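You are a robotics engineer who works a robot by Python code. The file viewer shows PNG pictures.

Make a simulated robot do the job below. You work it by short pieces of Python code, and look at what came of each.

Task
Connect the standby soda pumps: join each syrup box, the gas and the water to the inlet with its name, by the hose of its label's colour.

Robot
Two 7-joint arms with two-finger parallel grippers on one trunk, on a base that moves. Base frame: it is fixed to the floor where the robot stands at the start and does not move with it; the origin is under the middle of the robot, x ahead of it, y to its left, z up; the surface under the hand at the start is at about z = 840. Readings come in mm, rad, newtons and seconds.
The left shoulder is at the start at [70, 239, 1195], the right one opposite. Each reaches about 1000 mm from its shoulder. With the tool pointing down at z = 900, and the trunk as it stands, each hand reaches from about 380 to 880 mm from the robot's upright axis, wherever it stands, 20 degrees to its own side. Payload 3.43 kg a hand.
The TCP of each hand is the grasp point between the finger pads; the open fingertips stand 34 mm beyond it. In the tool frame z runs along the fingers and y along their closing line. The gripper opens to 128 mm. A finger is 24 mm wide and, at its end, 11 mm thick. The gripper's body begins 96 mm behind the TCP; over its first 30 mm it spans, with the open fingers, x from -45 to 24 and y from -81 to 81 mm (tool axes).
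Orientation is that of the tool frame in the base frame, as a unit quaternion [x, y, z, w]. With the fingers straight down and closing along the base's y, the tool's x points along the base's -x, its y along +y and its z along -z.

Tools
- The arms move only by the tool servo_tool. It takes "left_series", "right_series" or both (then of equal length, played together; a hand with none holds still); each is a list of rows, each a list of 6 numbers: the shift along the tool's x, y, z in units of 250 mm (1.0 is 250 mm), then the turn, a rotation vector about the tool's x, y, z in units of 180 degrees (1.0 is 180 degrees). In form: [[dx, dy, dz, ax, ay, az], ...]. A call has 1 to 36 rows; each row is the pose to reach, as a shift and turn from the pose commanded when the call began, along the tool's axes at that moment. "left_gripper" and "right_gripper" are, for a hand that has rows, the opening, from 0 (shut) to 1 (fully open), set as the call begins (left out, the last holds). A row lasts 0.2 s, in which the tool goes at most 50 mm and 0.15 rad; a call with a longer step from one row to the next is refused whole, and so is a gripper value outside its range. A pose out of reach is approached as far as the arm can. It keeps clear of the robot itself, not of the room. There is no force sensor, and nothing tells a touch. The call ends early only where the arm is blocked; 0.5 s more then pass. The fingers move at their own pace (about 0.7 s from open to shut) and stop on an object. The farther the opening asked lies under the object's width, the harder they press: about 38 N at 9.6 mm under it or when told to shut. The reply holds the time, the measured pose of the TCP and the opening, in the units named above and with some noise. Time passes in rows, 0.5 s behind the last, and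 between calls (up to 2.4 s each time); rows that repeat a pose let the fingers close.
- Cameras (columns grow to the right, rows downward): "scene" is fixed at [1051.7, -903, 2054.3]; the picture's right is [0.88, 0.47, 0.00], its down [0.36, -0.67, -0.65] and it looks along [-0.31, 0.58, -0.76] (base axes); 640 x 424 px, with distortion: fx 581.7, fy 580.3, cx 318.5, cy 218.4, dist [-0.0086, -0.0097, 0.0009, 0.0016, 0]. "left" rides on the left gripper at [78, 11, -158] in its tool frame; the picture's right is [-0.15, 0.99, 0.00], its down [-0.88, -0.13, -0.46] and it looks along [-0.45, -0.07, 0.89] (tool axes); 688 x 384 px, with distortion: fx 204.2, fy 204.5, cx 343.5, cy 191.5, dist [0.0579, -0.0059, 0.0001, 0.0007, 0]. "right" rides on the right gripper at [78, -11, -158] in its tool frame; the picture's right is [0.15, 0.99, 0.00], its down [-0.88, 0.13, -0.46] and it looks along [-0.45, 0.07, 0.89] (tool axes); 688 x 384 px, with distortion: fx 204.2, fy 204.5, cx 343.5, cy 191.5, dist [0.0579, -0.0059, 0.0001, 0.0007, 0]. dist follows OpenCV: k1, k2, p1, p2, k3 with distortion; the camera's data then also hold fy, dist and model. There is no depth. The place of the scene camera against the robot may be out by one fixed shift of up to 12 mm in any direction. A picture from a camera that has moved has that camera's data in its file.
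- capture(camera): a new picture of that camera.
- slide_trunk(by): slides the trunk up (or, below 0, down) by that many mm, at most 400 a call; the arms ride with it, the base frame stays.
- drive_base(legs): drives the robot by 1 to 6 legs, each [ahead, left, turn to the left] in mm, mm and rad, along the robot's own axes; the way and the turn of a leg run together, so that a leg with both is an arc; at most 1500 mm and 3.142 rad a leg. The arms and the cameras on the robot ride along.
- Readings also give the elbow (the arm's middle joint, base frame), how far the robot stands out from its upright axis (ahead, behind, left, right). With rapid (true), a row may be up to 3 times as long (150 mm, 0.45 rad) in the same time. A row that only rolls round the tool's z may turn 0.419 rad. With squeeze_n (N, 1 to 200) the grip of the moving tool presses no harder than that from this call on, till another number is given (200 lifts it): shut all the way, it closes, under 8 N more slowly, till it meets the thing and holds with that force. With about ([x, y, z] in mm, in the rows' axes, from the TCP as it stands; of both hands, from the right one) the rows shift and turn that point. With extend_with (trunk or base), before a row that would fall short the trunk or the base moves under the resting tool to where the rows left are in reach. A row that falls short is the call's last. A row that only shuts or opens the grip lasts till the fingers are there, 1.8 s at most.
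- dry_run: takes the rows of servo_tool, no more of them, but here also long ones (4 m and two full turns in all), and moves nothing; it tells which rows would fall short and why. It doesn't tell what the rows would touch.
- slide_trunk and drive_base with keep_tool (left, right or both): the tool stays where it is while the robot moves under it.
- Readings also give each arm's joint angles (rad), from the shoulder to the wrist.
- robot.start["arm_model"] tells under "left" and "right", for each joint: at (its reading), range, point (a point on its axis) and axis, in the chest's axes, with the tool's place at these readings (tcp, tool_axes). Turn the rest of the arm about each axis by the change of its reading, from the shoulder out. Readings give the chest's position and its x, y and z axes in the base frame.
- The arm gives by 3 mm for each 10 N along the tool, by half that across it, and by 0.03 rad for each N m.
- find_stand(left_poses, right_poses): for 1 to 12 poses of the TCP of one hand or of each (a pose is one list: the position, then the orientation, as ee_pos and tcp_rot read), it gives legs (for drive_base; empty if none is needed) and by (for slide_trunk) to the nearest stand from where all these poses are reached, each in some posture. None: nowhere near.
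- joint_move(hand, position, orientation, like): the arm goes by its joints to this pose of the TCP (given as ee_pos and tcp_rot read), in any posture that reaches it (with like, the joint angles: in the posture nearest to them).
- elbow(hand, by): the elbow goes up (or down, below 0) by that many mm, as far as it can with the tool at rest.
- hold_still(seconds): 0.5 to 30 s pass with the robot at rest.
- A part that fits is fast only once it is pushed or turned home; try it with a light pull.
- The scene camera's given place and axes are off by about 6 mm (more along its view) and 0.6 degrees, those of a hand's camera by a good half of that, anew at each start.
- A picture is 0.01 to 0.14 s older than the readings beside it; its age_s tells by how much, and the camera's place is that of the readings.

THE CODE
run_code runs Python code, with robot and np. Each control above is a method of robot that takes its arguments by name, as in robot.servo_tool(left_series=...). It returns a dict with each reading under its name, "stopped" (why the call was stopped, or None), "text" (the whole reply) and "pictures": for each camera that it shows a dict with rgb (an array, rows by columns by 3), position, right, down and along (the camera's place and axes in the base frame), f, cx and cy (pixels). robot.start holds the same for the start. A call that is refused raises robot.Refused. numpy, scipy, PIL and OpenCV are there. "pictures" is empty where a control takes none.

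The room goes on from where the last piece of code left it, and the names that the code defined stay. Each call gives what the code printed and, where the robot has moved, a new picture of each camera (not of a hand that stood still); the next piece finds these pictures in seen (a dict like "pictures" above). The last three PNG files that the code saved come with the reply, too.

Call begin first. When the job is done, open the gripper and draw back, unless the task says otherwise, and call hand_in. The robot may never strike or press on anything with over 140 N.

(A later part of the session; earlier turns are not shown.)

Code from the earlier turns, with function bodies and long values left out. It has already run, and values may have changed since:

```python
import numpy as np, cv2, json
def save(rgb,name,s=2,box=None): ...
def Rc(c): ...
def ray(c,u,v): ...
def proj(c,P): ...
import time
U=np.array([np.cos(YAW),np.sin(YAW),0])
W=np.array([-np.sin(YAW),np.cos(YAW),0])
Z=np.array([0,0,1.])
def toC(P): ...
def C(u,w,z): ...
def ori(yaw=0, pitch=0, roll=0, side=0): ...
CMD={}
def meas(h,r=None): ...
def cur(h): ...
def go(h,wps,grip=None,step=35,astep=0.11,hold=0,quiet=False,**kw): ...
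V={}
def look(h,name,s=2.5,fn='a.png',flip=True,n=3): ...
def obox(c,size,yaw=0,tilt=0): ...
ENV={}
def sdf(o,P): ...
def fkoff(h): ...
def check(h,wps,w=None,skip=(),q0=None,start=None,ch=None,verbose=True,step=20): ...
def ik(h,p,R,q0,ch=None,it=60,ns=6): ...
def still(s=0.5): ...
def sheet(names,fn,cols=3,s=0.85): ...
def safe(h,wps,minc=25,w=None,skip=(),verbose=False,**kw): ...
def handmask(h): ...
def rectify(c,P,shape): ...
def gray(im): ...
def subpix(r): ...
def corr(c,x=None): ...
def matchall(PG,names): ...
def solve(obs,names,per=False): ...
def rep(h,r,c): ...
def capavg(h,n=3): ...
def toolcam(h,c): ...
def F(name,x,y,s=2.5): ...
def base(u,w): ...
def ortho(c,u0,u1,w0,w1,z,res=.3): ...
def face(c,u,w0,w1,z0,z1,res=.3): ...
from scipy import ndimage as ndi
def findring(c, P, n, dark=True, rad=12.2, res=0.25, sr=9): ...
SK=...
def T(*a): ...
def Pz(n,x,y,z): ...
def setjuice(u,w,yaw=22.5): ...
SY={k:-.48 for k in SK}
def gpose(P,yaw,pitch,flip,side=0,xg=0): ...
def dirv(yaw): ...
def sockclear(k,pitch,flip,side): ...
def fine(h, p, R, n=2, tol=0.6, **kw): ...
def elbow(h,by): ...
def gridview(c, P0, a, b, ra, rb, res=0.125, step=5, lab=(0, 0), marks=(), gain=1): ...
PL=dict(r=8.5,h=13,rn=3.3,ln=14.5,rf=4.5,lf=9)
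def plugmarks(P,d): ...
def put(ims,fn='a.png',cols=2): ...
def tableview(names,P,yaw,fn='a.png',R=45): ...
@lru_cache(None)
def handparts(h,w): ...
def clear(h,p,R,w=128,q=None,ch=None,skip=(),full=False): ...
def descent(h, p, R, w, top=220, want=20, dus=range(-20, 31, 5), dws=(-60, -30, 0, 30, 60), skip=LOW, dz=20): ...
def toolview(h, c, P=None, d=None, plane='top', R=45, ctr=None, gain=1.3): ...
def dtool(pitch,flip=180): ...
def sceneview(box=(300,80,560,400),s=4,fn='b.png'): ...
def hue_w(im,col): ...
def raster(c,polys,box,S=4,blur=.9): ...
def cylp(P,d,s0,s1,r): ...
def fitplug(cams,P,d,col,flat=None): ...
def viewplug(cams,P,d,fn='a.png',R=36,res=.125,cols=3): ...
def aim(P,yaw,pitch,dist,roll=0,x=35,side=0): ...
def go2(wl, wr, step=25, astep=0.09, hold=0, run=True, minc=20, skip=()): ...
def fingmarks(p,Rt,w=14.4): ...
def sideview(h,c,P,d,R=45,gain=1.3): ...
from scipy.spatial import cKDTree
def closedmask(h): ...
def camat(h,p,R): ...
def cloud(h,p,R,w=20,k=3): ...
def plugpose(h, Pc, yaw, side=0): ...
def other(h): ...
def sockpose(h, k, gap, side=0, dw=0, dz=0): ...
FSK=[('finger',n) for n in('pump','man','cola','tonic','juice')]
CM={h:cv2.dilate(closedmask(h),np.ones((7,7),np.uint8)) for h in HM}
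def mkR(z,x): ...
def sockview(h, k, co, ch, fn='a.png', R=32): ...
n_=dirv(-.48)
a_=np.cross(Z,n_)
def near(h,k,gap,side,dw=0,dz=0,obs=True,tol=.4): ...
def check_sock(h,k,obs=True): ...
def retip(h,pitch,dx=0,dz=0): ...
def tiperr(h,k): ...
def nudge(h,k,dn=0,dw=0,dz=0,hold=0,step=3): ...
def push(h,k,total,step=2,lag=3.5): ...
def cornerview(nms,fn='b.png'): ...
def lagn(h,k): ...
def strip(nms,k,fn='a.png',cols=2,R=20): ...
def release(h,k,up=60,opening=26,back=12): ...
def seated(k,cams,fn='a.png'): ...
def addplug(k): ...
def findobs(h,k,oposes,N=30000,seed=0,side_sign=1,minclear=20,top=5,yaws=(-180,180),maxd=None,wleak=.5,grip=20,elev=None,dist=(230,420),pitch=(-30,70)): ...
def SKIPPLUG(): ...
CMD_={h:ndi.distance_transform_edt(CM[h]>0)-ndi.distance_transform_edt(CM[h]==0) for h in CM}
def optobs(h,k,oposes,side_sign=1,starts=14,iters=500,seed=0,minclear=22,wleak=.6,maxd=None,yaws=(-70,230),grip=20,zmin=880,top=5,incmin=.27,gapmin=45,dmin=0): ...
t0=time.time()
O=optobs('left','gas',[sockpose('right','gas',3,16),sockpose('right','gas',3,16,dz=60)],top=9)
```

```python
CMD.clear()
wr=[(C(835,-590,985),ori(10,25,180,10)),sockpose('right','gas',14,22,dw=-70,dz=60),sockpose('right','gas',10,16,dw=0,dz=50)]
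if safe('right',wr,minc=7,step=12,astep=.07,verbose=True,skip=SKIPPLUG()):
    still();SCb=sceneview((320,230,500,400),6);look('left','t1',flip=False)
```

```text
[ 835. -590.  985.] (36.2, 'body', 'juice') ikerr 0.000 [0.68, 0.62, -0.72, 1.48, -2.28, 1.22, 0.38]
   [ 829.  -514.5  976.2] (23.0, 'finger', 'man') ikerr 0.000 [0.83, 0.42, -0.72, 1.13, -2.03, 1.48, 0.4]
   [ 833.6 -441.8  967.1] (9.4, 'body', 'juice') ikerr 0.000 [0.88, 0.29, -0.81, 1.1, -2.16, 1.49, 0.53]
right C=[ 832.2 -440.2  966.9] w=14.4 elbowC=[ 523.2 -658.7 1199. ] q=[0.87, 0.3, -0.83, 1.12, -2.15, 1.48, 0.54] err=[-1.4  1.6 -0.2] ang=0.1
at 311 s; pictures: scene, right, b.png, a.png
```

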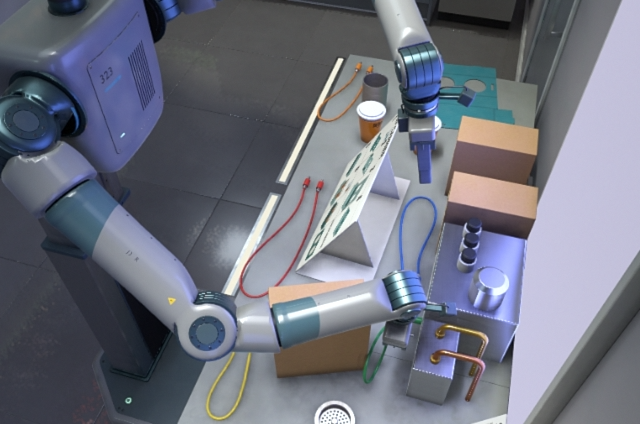

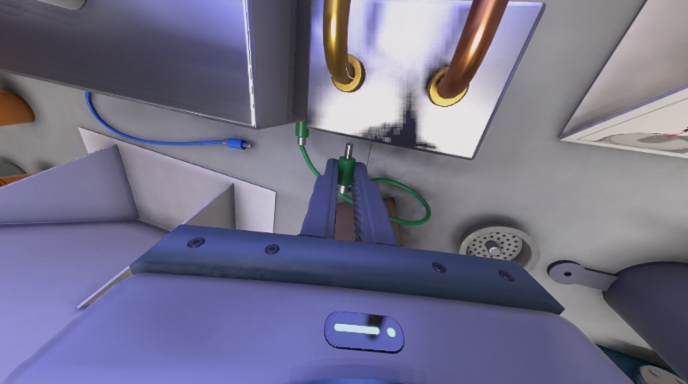

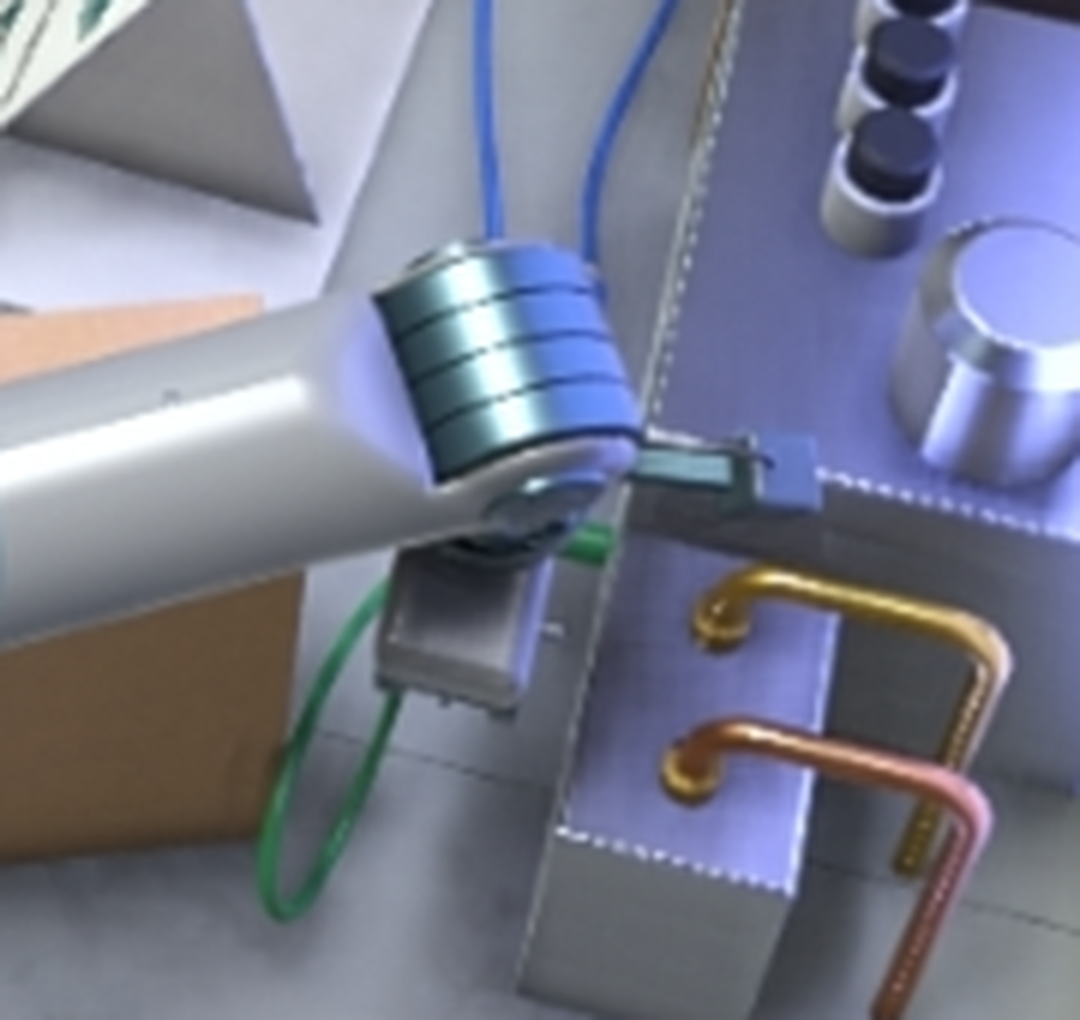

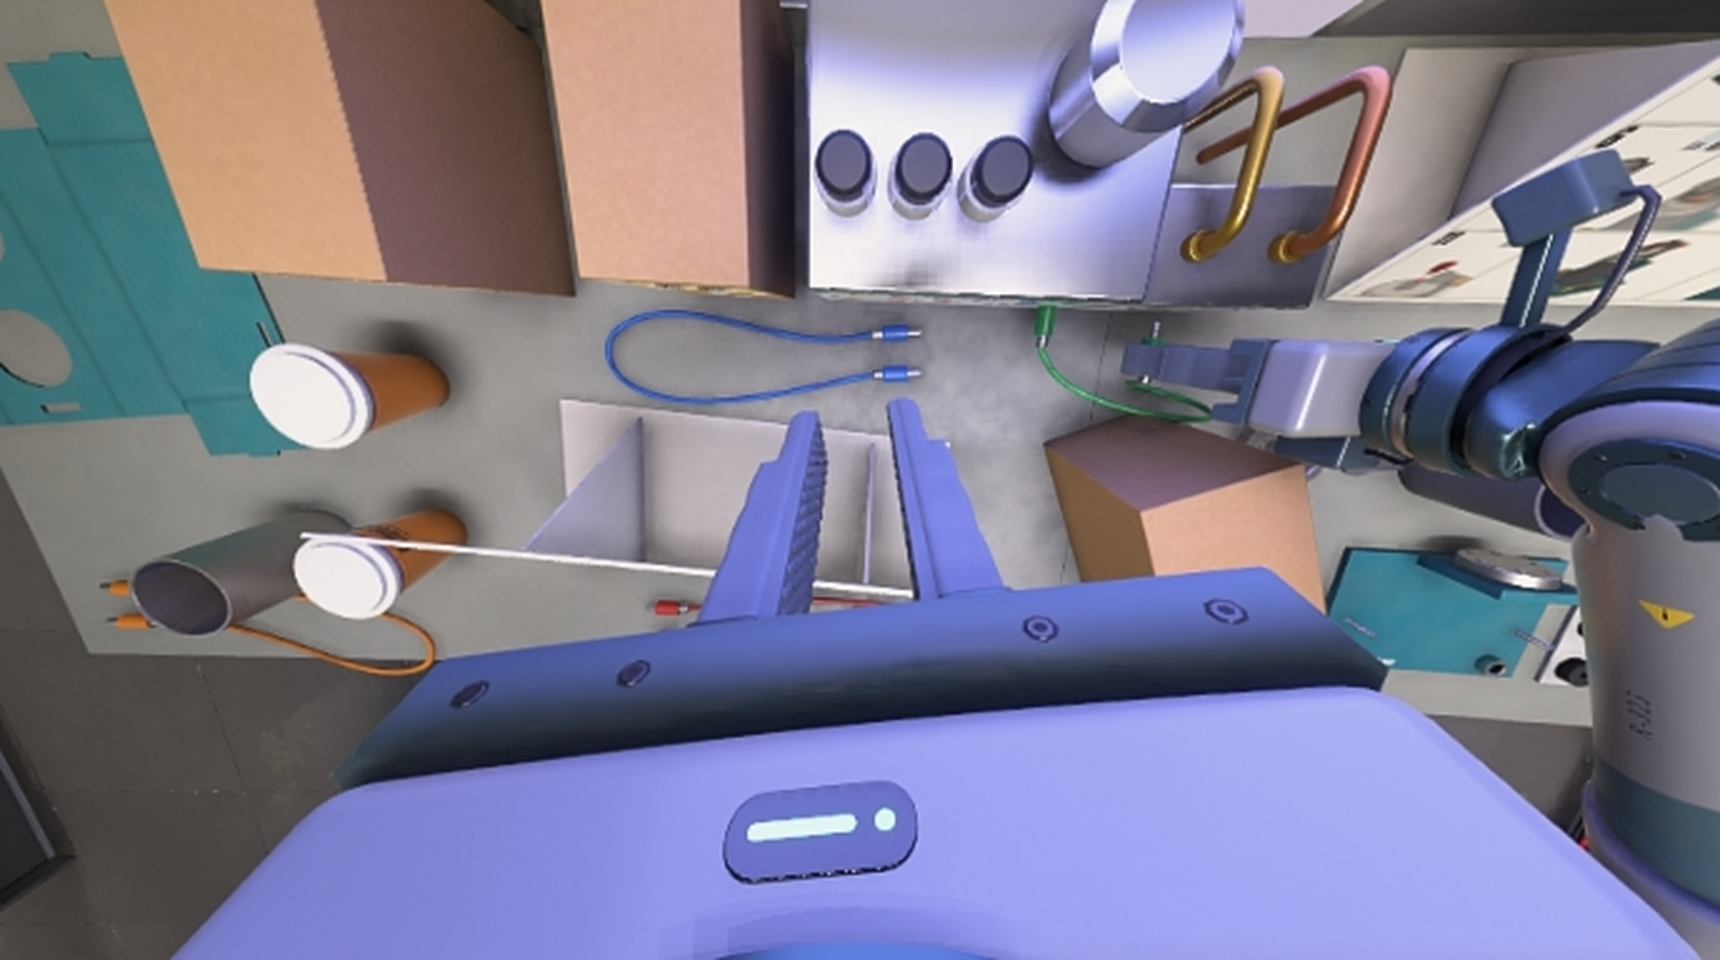

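```python
CMD.clear()
safe('left',(C(800,-30,1230),ori(30,5,180)))
safe('right',sockpose('right','gas',8,8,dz=130),minc=7,step=12,skip=SKIPPLUG())
elbow('right',130)
wr=[sockpose('right','gas',10,0,dw=60,dz=190),sockpose('right','gas',15,0,dw=170,dz=170),sockpose('right','gas',15,0,dw=180,dz=70)]
if safe('right',wr,minc=10,step=12,verbose=True,skip=SKIPPLUG()):
    still();SCb=sceneview((320,200,500,400),6);look('left','t1',flip=False)
```

```text
left C=[ 802.2  -31.4 1227.6] w=26.7 elbowC=[ 519.9  172.3 1514.7] q=[1.8, 0.7, -1.89, 1.55, 1.66, -1.38, -1.8] err=[ 2.2 -1.4 -2.4] ang=0.2
right C=[ 835.6 -439.3 1048.8] w=14.4 elbowC=[ 547.5 -653.6 1234.7] q=[0.99, 0.29, -0.86, 1.22, -2.2, 1.68, 0.68] err=[ 0.  -1.3  0.9] ang=0.4
None []
right C=[ 835.6 -439.5 1048.7] w=14.4 elbowC=[ 582.  -694.  1360.8] q=[1.36, 0.4, -1.65, 1.22, -1.62, 1.24, 0.83]
   [ 834.2 -374.1 1108.2] (36.2, 'finger', 'pump') ikerr 0.000 [1.47, 0.24, -1.68, 1.18, -1.63, 1.4, 0.96]
   [ 830.1 -264.1 1088.2] (55.0, 'finger', 'pump') ikerr 0.000 [1.43, -0.01, -1.68, 0.95, -1.64, 1.39, 0.99]
   [ 830.2 -254.1  988.2] (32.4, 'finger', 'pump') ikerr 0.000 [1.29, -0.1, -1.72, 0.72, -1.68, 1.27, 0.88]
right C=[ 830.3 -253.9  986. ] w=14.4 elbowC=[ 589.8 -484.1 1327. ] q=[1.29, -0.09, -1.72, 0.74, -1.7, 1.27, 0.9] err=[ 0.1  0.1 -2.2] ang=0.0
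at 324 s; pictures: scene, right, left, b.png, a.png
```

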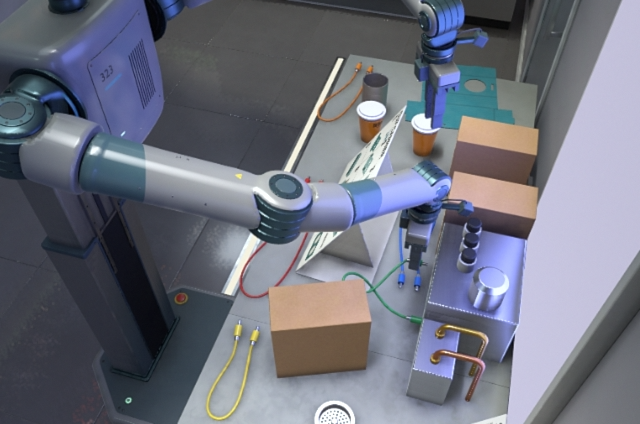

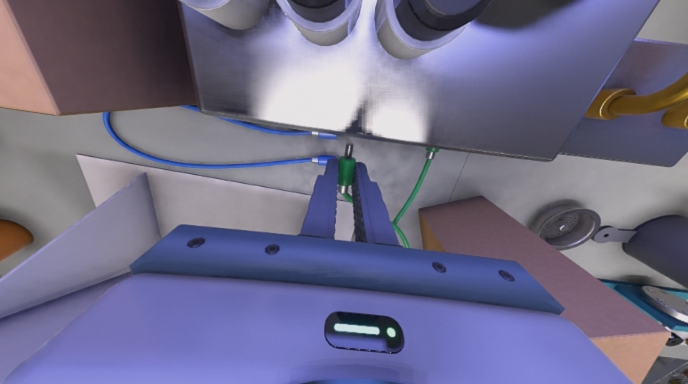

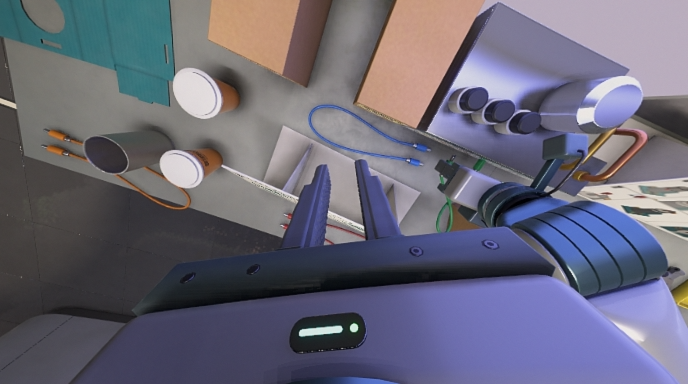

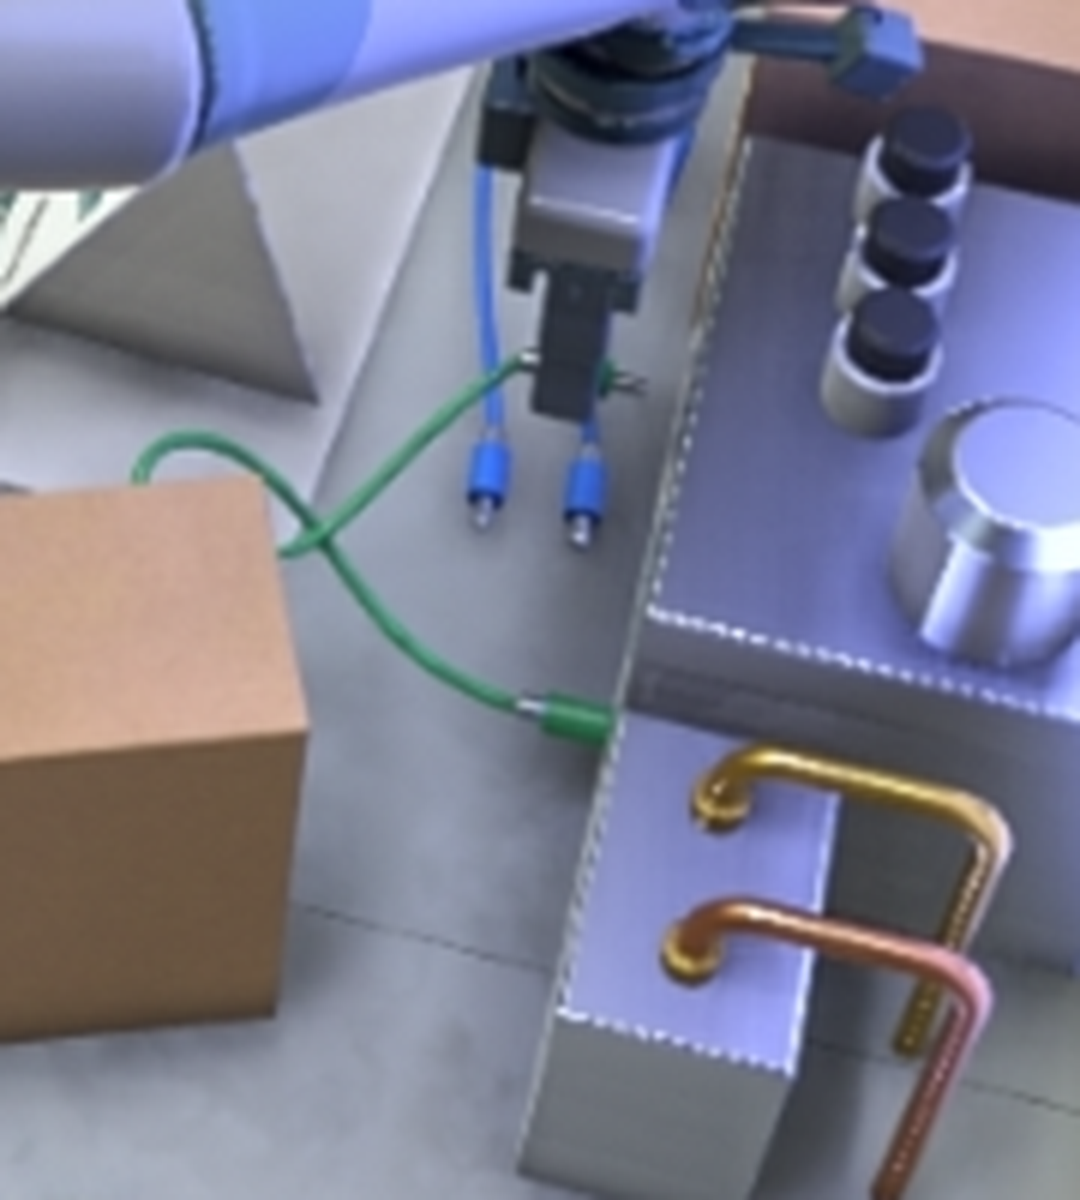

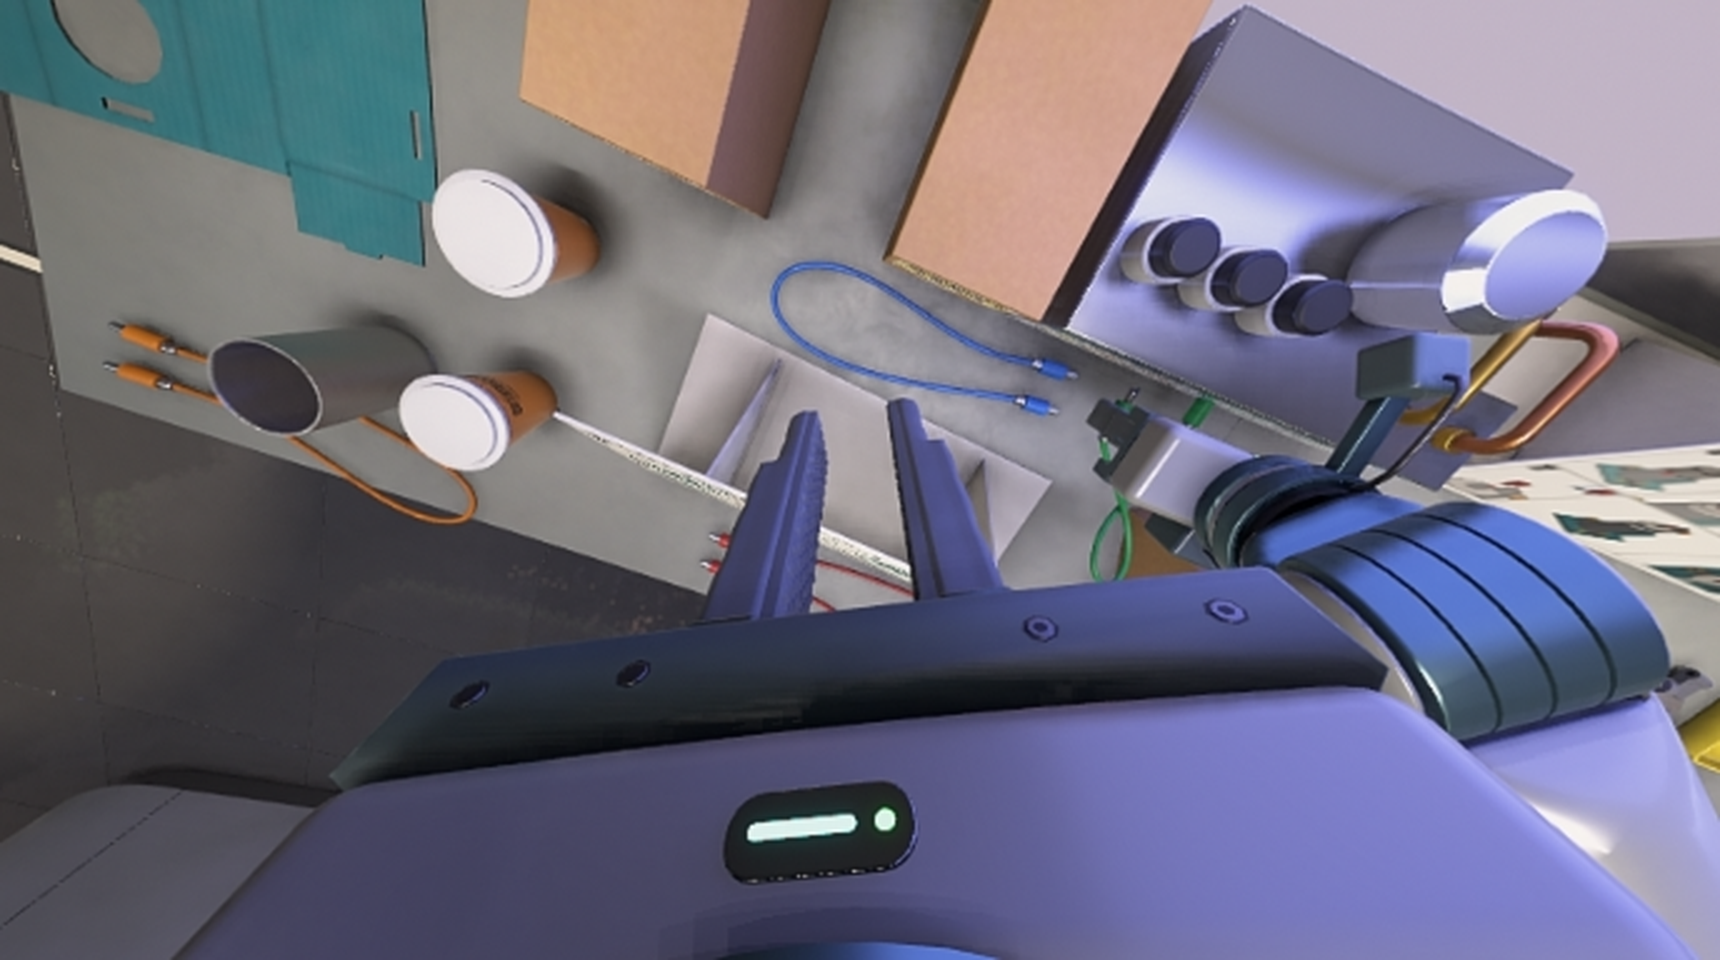

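```python
CMD.clear()
wr=[sockpose('right','gas',10,5,dw=70,dz=45),sockpose('right','gas',7,12,dw=5,dz=35),sockpose('right','gas',6,15)]
if safe('right',wr,minc=10,step=12,verbose=True,skip=SKIPPLUG()+FSK):
    fine('right',*wr[-1],n=1)
    way=O[2];way=[(C(800,-100,1240),ori(125,5,180)),way[1],way[2]]
    CMD.pop('left',None)
    if safe('left',way,minc=15,verbose=True,grip=20/128,w=27,step=25):
        still();check_sock('right','gas');save(V['co']['rgb'].clip(0,255),'b.png',2)
```

```text
[ 834.2 -366.5  963.1] (44.0, 'cam', 'dome') ikerr 0.000 [1.26, 0.19, -1.7, 0.99, -1.69, 1.17, 0.84]
   [ 836.7 -434.9  952.6] (15.3, 'body', 'juice') ikerr 0.000 [1.21, 0.36, -1.63, 1.05, -1.62, 1.09, 0.69]
   [ 837.6 -441.4  917.3] (12.4, 'body', 'juice') ikerr 0.000 [1.15, 0.35, -1.6, 0.96, -1.58, 1.03, 0.58]
right C=[ 836.6 -442.3  917.9] w=14.4 elbowC=[ 562.2 -670.3 1276.6] q=[1.15, 0.35, -1.6, 0.96, -1.59, 1.04, 0.58] err=[-1.  -0.9  0.6] ang=0.3
   [ 800. -100. 1240.] (83.0, 'finger', 'sign') ikerr 0.000 [1.84, 0.51, -1.97, 1.42, 1.84, -1.44, -0.13]
   [ 820.6 -185.7 1230. ] (95.0, 'finger', 'sign') ikerr 0.000 [1.87, 0.39, -2.07, 1.36, 2.02, -1.21, 1.57]
   [ 820.6 -185.7  941. ] (24.3, 'body', 'tonic') ikerr 0.000 [1.42, 0.27, -2.16, 1.07, 1.87, -0.89, 1.47]
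left C=[ 819.  -184.3  943.8] w=20.8 elbowC=[ 596.2   14.3 1371.9] q=[1.44, 0.27, -2.16, 1.08, 1.87, -0.9, 1.47] err=[-1.6  1.4  2.8] ang=0.4
by readings: gap 5.6 dw -1.3 dz -0.4  yaw 0.1 pitch -0.3
ring seen off by [0.  0.9 1.6] 0.9
right C=[ 838.7 -442.4  916.7] w=14.4 elbowC=[ 566.1 -670.8 1277.7] q=[1.16, 0.35, -1.62, 0.96, -1.56, 1.03, 0.57] err=[ 1.1 -1.  -0.6] ang=0.5
at 340 s; pictures: scene, right, left, a.png, b.png
```

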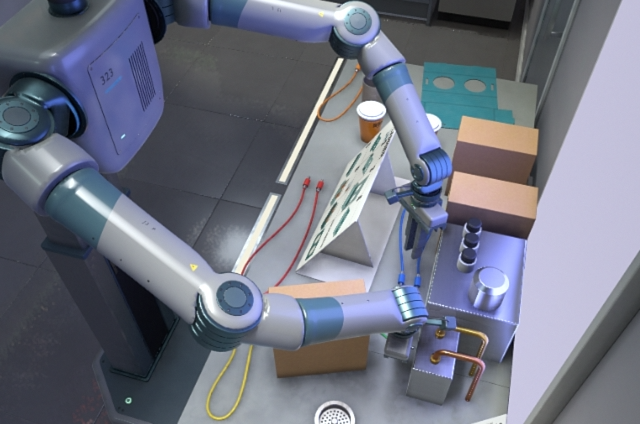

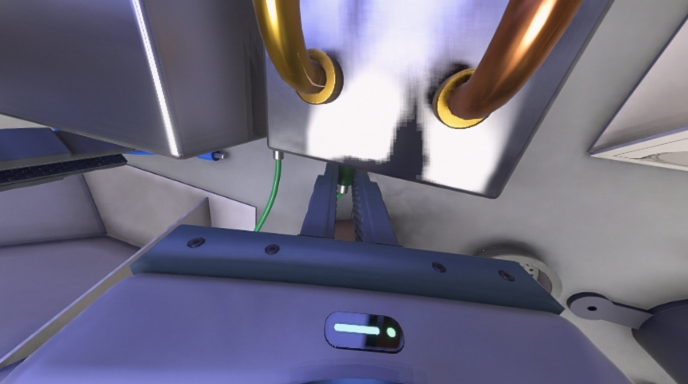

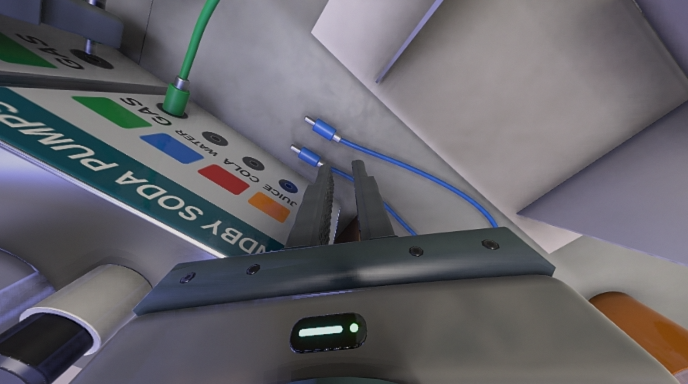

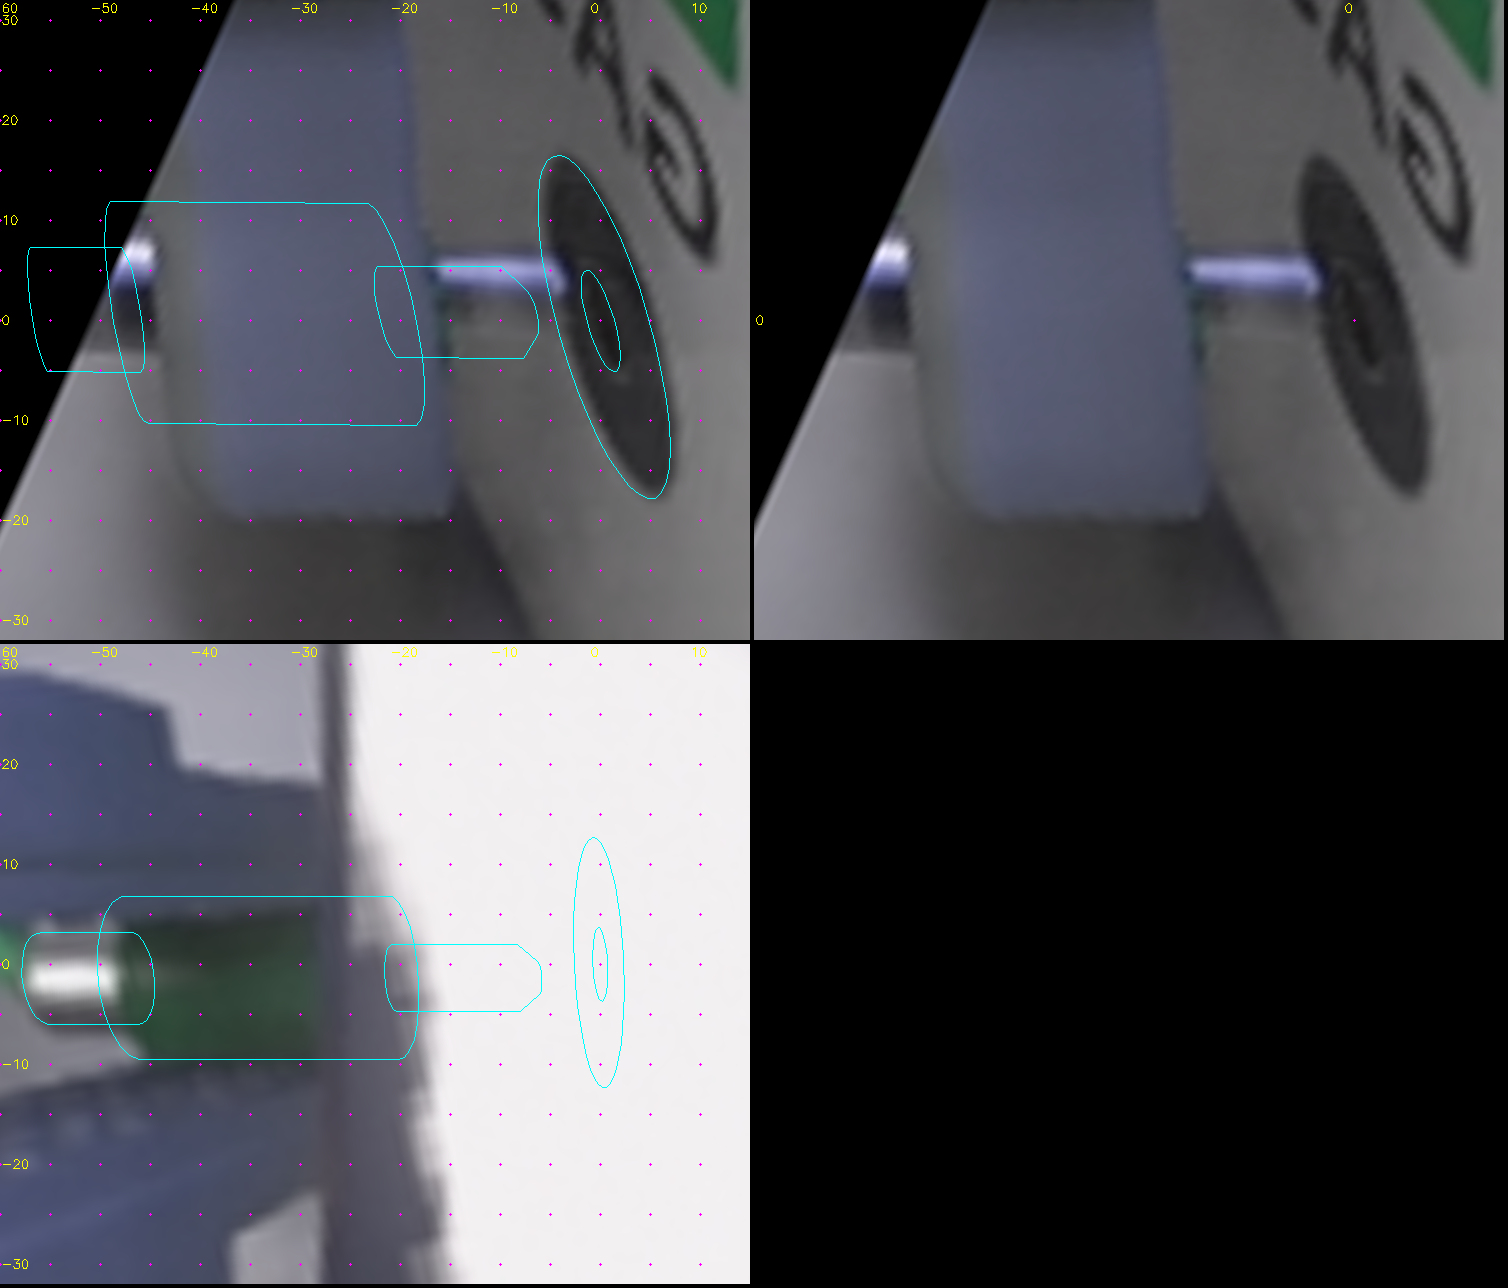

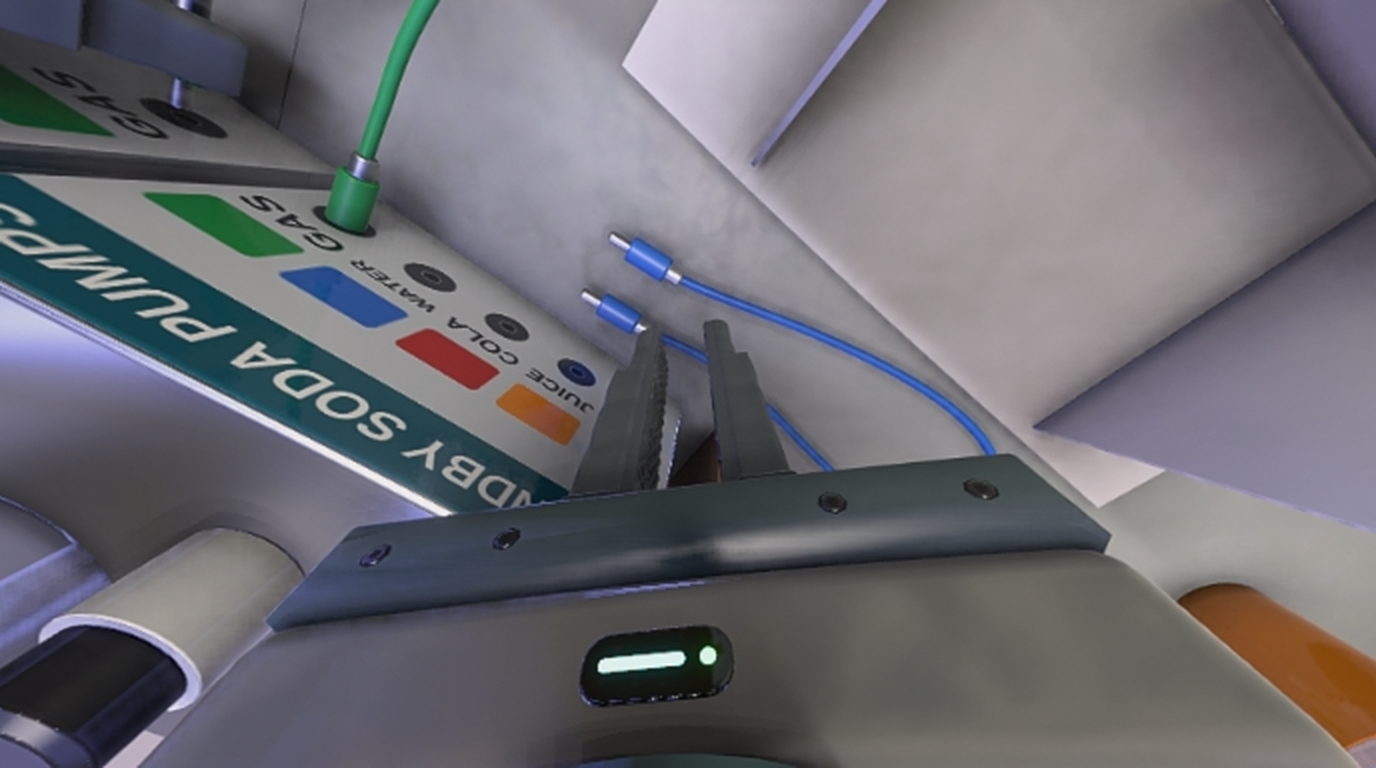

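```python
MC=.5*(SK['gas']+SK['water']);MC[2]=970
def manview(nms,fn='b.png'):
    ims=[]
    for nm in nms:
        c=V[nm];print(nm,toC(c['position']))
        ims+=[gridview(c,MC+s*65*a_,-a_,n_,(-10,10),(-6,14),res=.04,lab=(-s*65,0),step=1) for s in(1,-1)]
    put(ims,fn,cols=2)
manview(['ch','s2','g13'])
```

```text
ch [ 911.5 -474.4 1074.1]
s2 [ 883.3 -358.9 1148.2]
g13 [ 870.8 -365.  1091.8]
at 340 s; pictures: b.png
```

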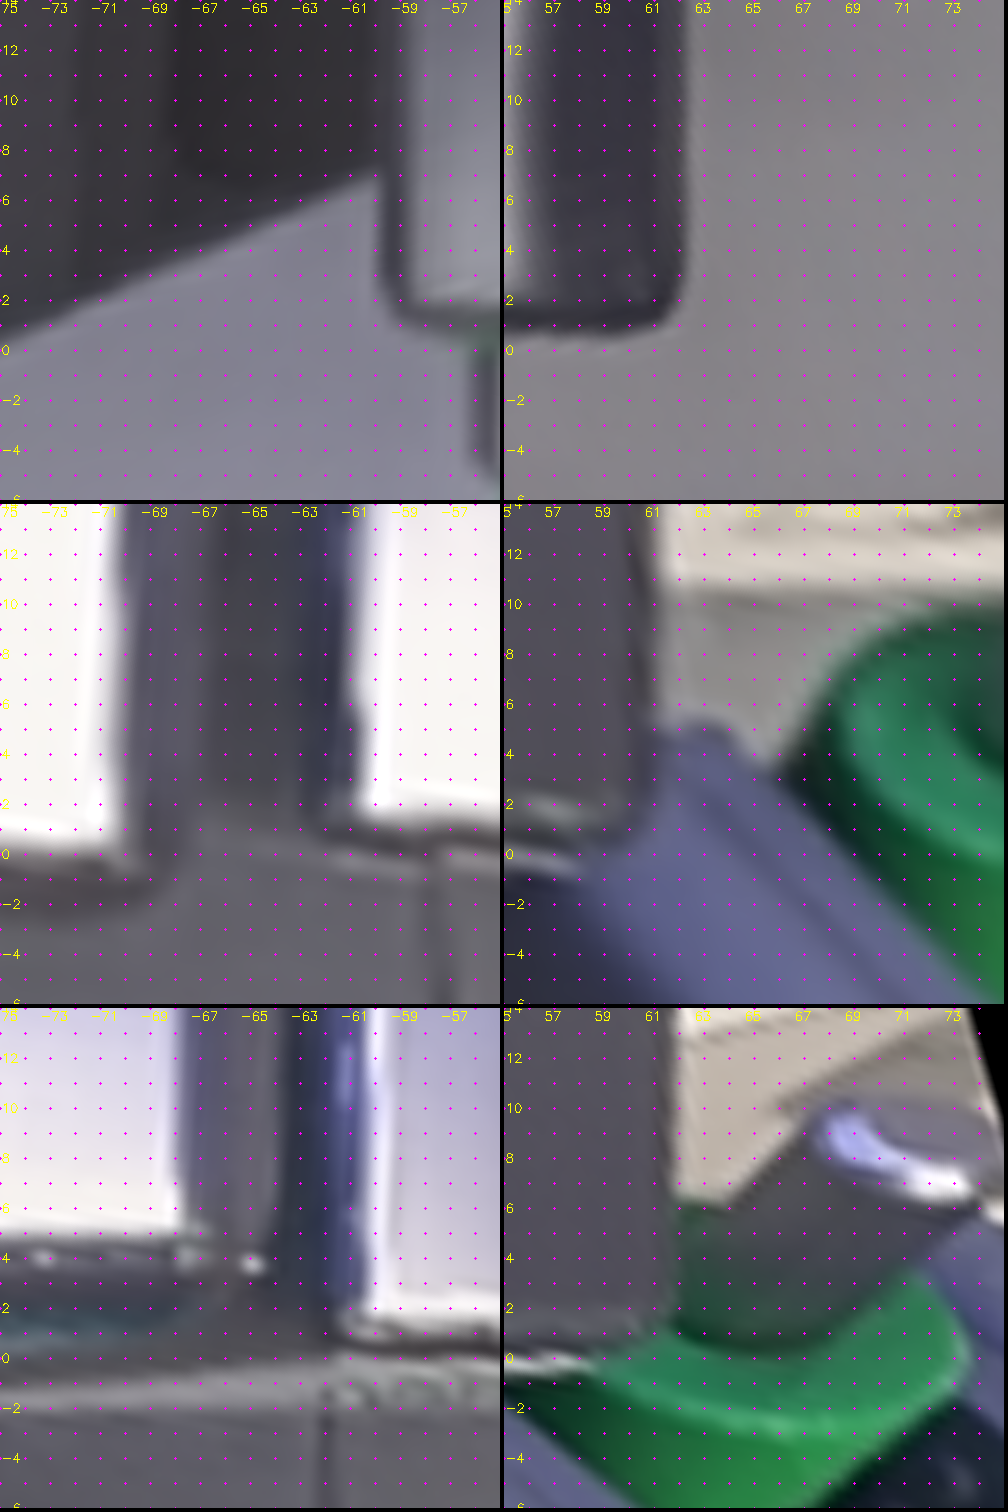

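```python
retip('right',1,dz=-2.9)
nudge('right','gas',2.5,.8,-2.4,hold=2,step=5);still()
def manoff(c):
    # sideways error of the camera's pose, from the outlet block's two side edges
    out=[]
    for s in(1,-1):
        xs=np.arange(-6,6,.05);pts=MC+(s*61.2+xs*s)[None,:,None]*a_+np.arange(5,30,1.)[:,None,None]*n_
        g=rectify(c,pts,pts.shape[:2])[0].mean((0,2));gr=np.abs(ndi.gaussian_filter1d(g,6,order=1));out.append((xs,gr))
    return [[round(float(61.2+xs[i]),1) for i in np.argsort(-gr*(gr==ndi.maximum_filter1d(gr,15)))[:2]] for xs,gr in out]
check_sock('right','gas');manview(['ch']);print(manoff(V['ch']))
```

```text
by readings: gap 3.5 dw 0.1 dz 1.0  yaw 0.1 pitch -0.3
ring seen off by [0.  1.  1.5] 0.83
right C=[ 840.8 -440.9  915.4] w=14.4 elbowC=[ 566.7 -668.6 1278. ] q=[1.16, 0.34, -1.62, 0.94, -1.55, 1.03, 0.56] err=[ 0.7 -0.3  0.5] ang=0.5
ch [ 913.6 -472.3 1072.7]
[[59.6, 57.8], [61.4, 57.7]]
at 341 s; pictures: scene, a.png, b.png
```

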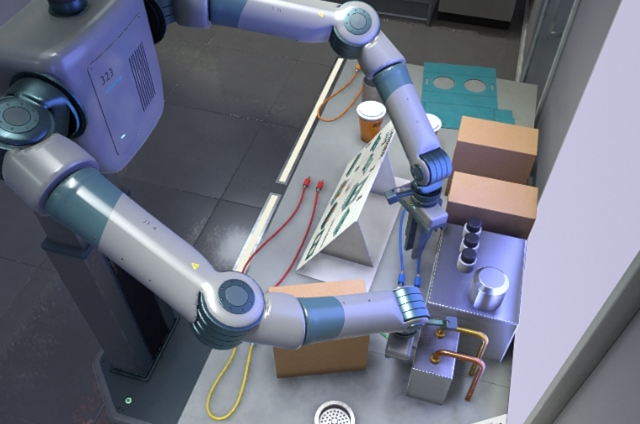

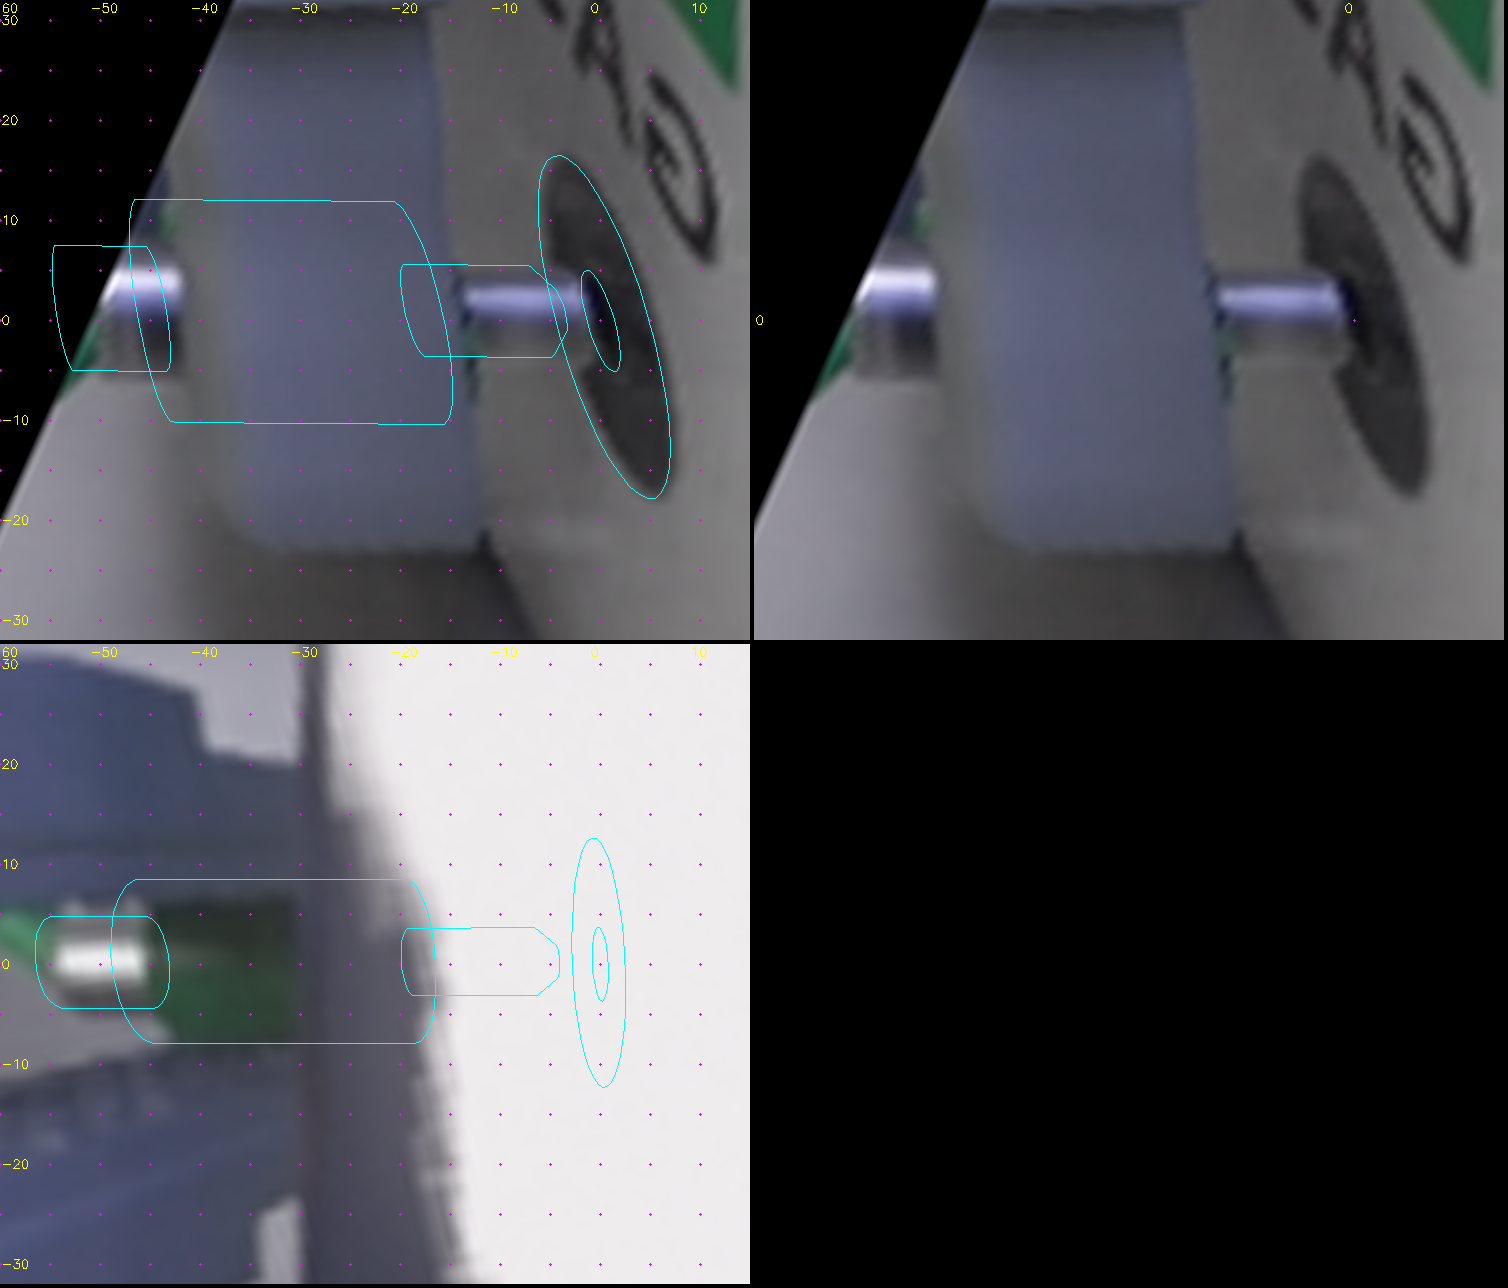

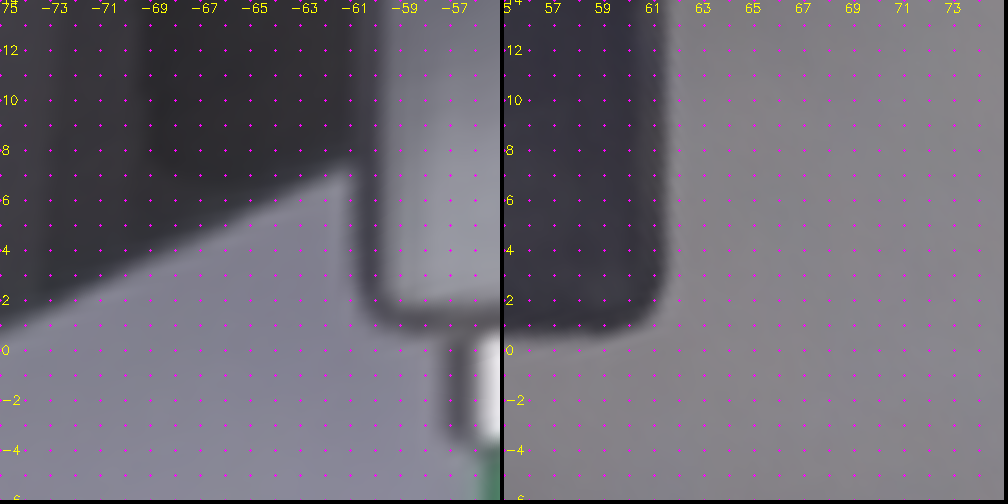

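```python
nudge('right','gas',2,-.2,-.7,hold=1);print(tiperr('right','gas'))
ok=push('right','gas',6,step=2,lag=3.2)
check_sock('right','gas')
```

```text
[ 2.  -0.9 -0.9]
cmd 0.0 gap,dw,dz [ 0.5  0.5 -0.4] lag 0.5 14.4
cmd -2.0 gap,dw,dz [-2.2 -0.2 -0.4] lag -0.2 14.4
cmd -4.0 gap,dw,dz [-3.6  0.3 -0. ] lag 0.4 14.4
by readings: gap -2.6 dw 0.2 dz 0.6  yaw 0.1 pitch -0.2
ring seen off by [-0.  -0.8  0.6] 0.71
right C=[ 847.3 -440.6  914.5] w=14.4 elbowC=[ 568.  -657.5 1274.5] q=[1.16, 0.32, -1.61, 0.89, -1.54, 1.03, 0.53] err=[-0.8  0.3  0.3] ang=0.4
at 344 s; pictures: scene, right, a.png
```

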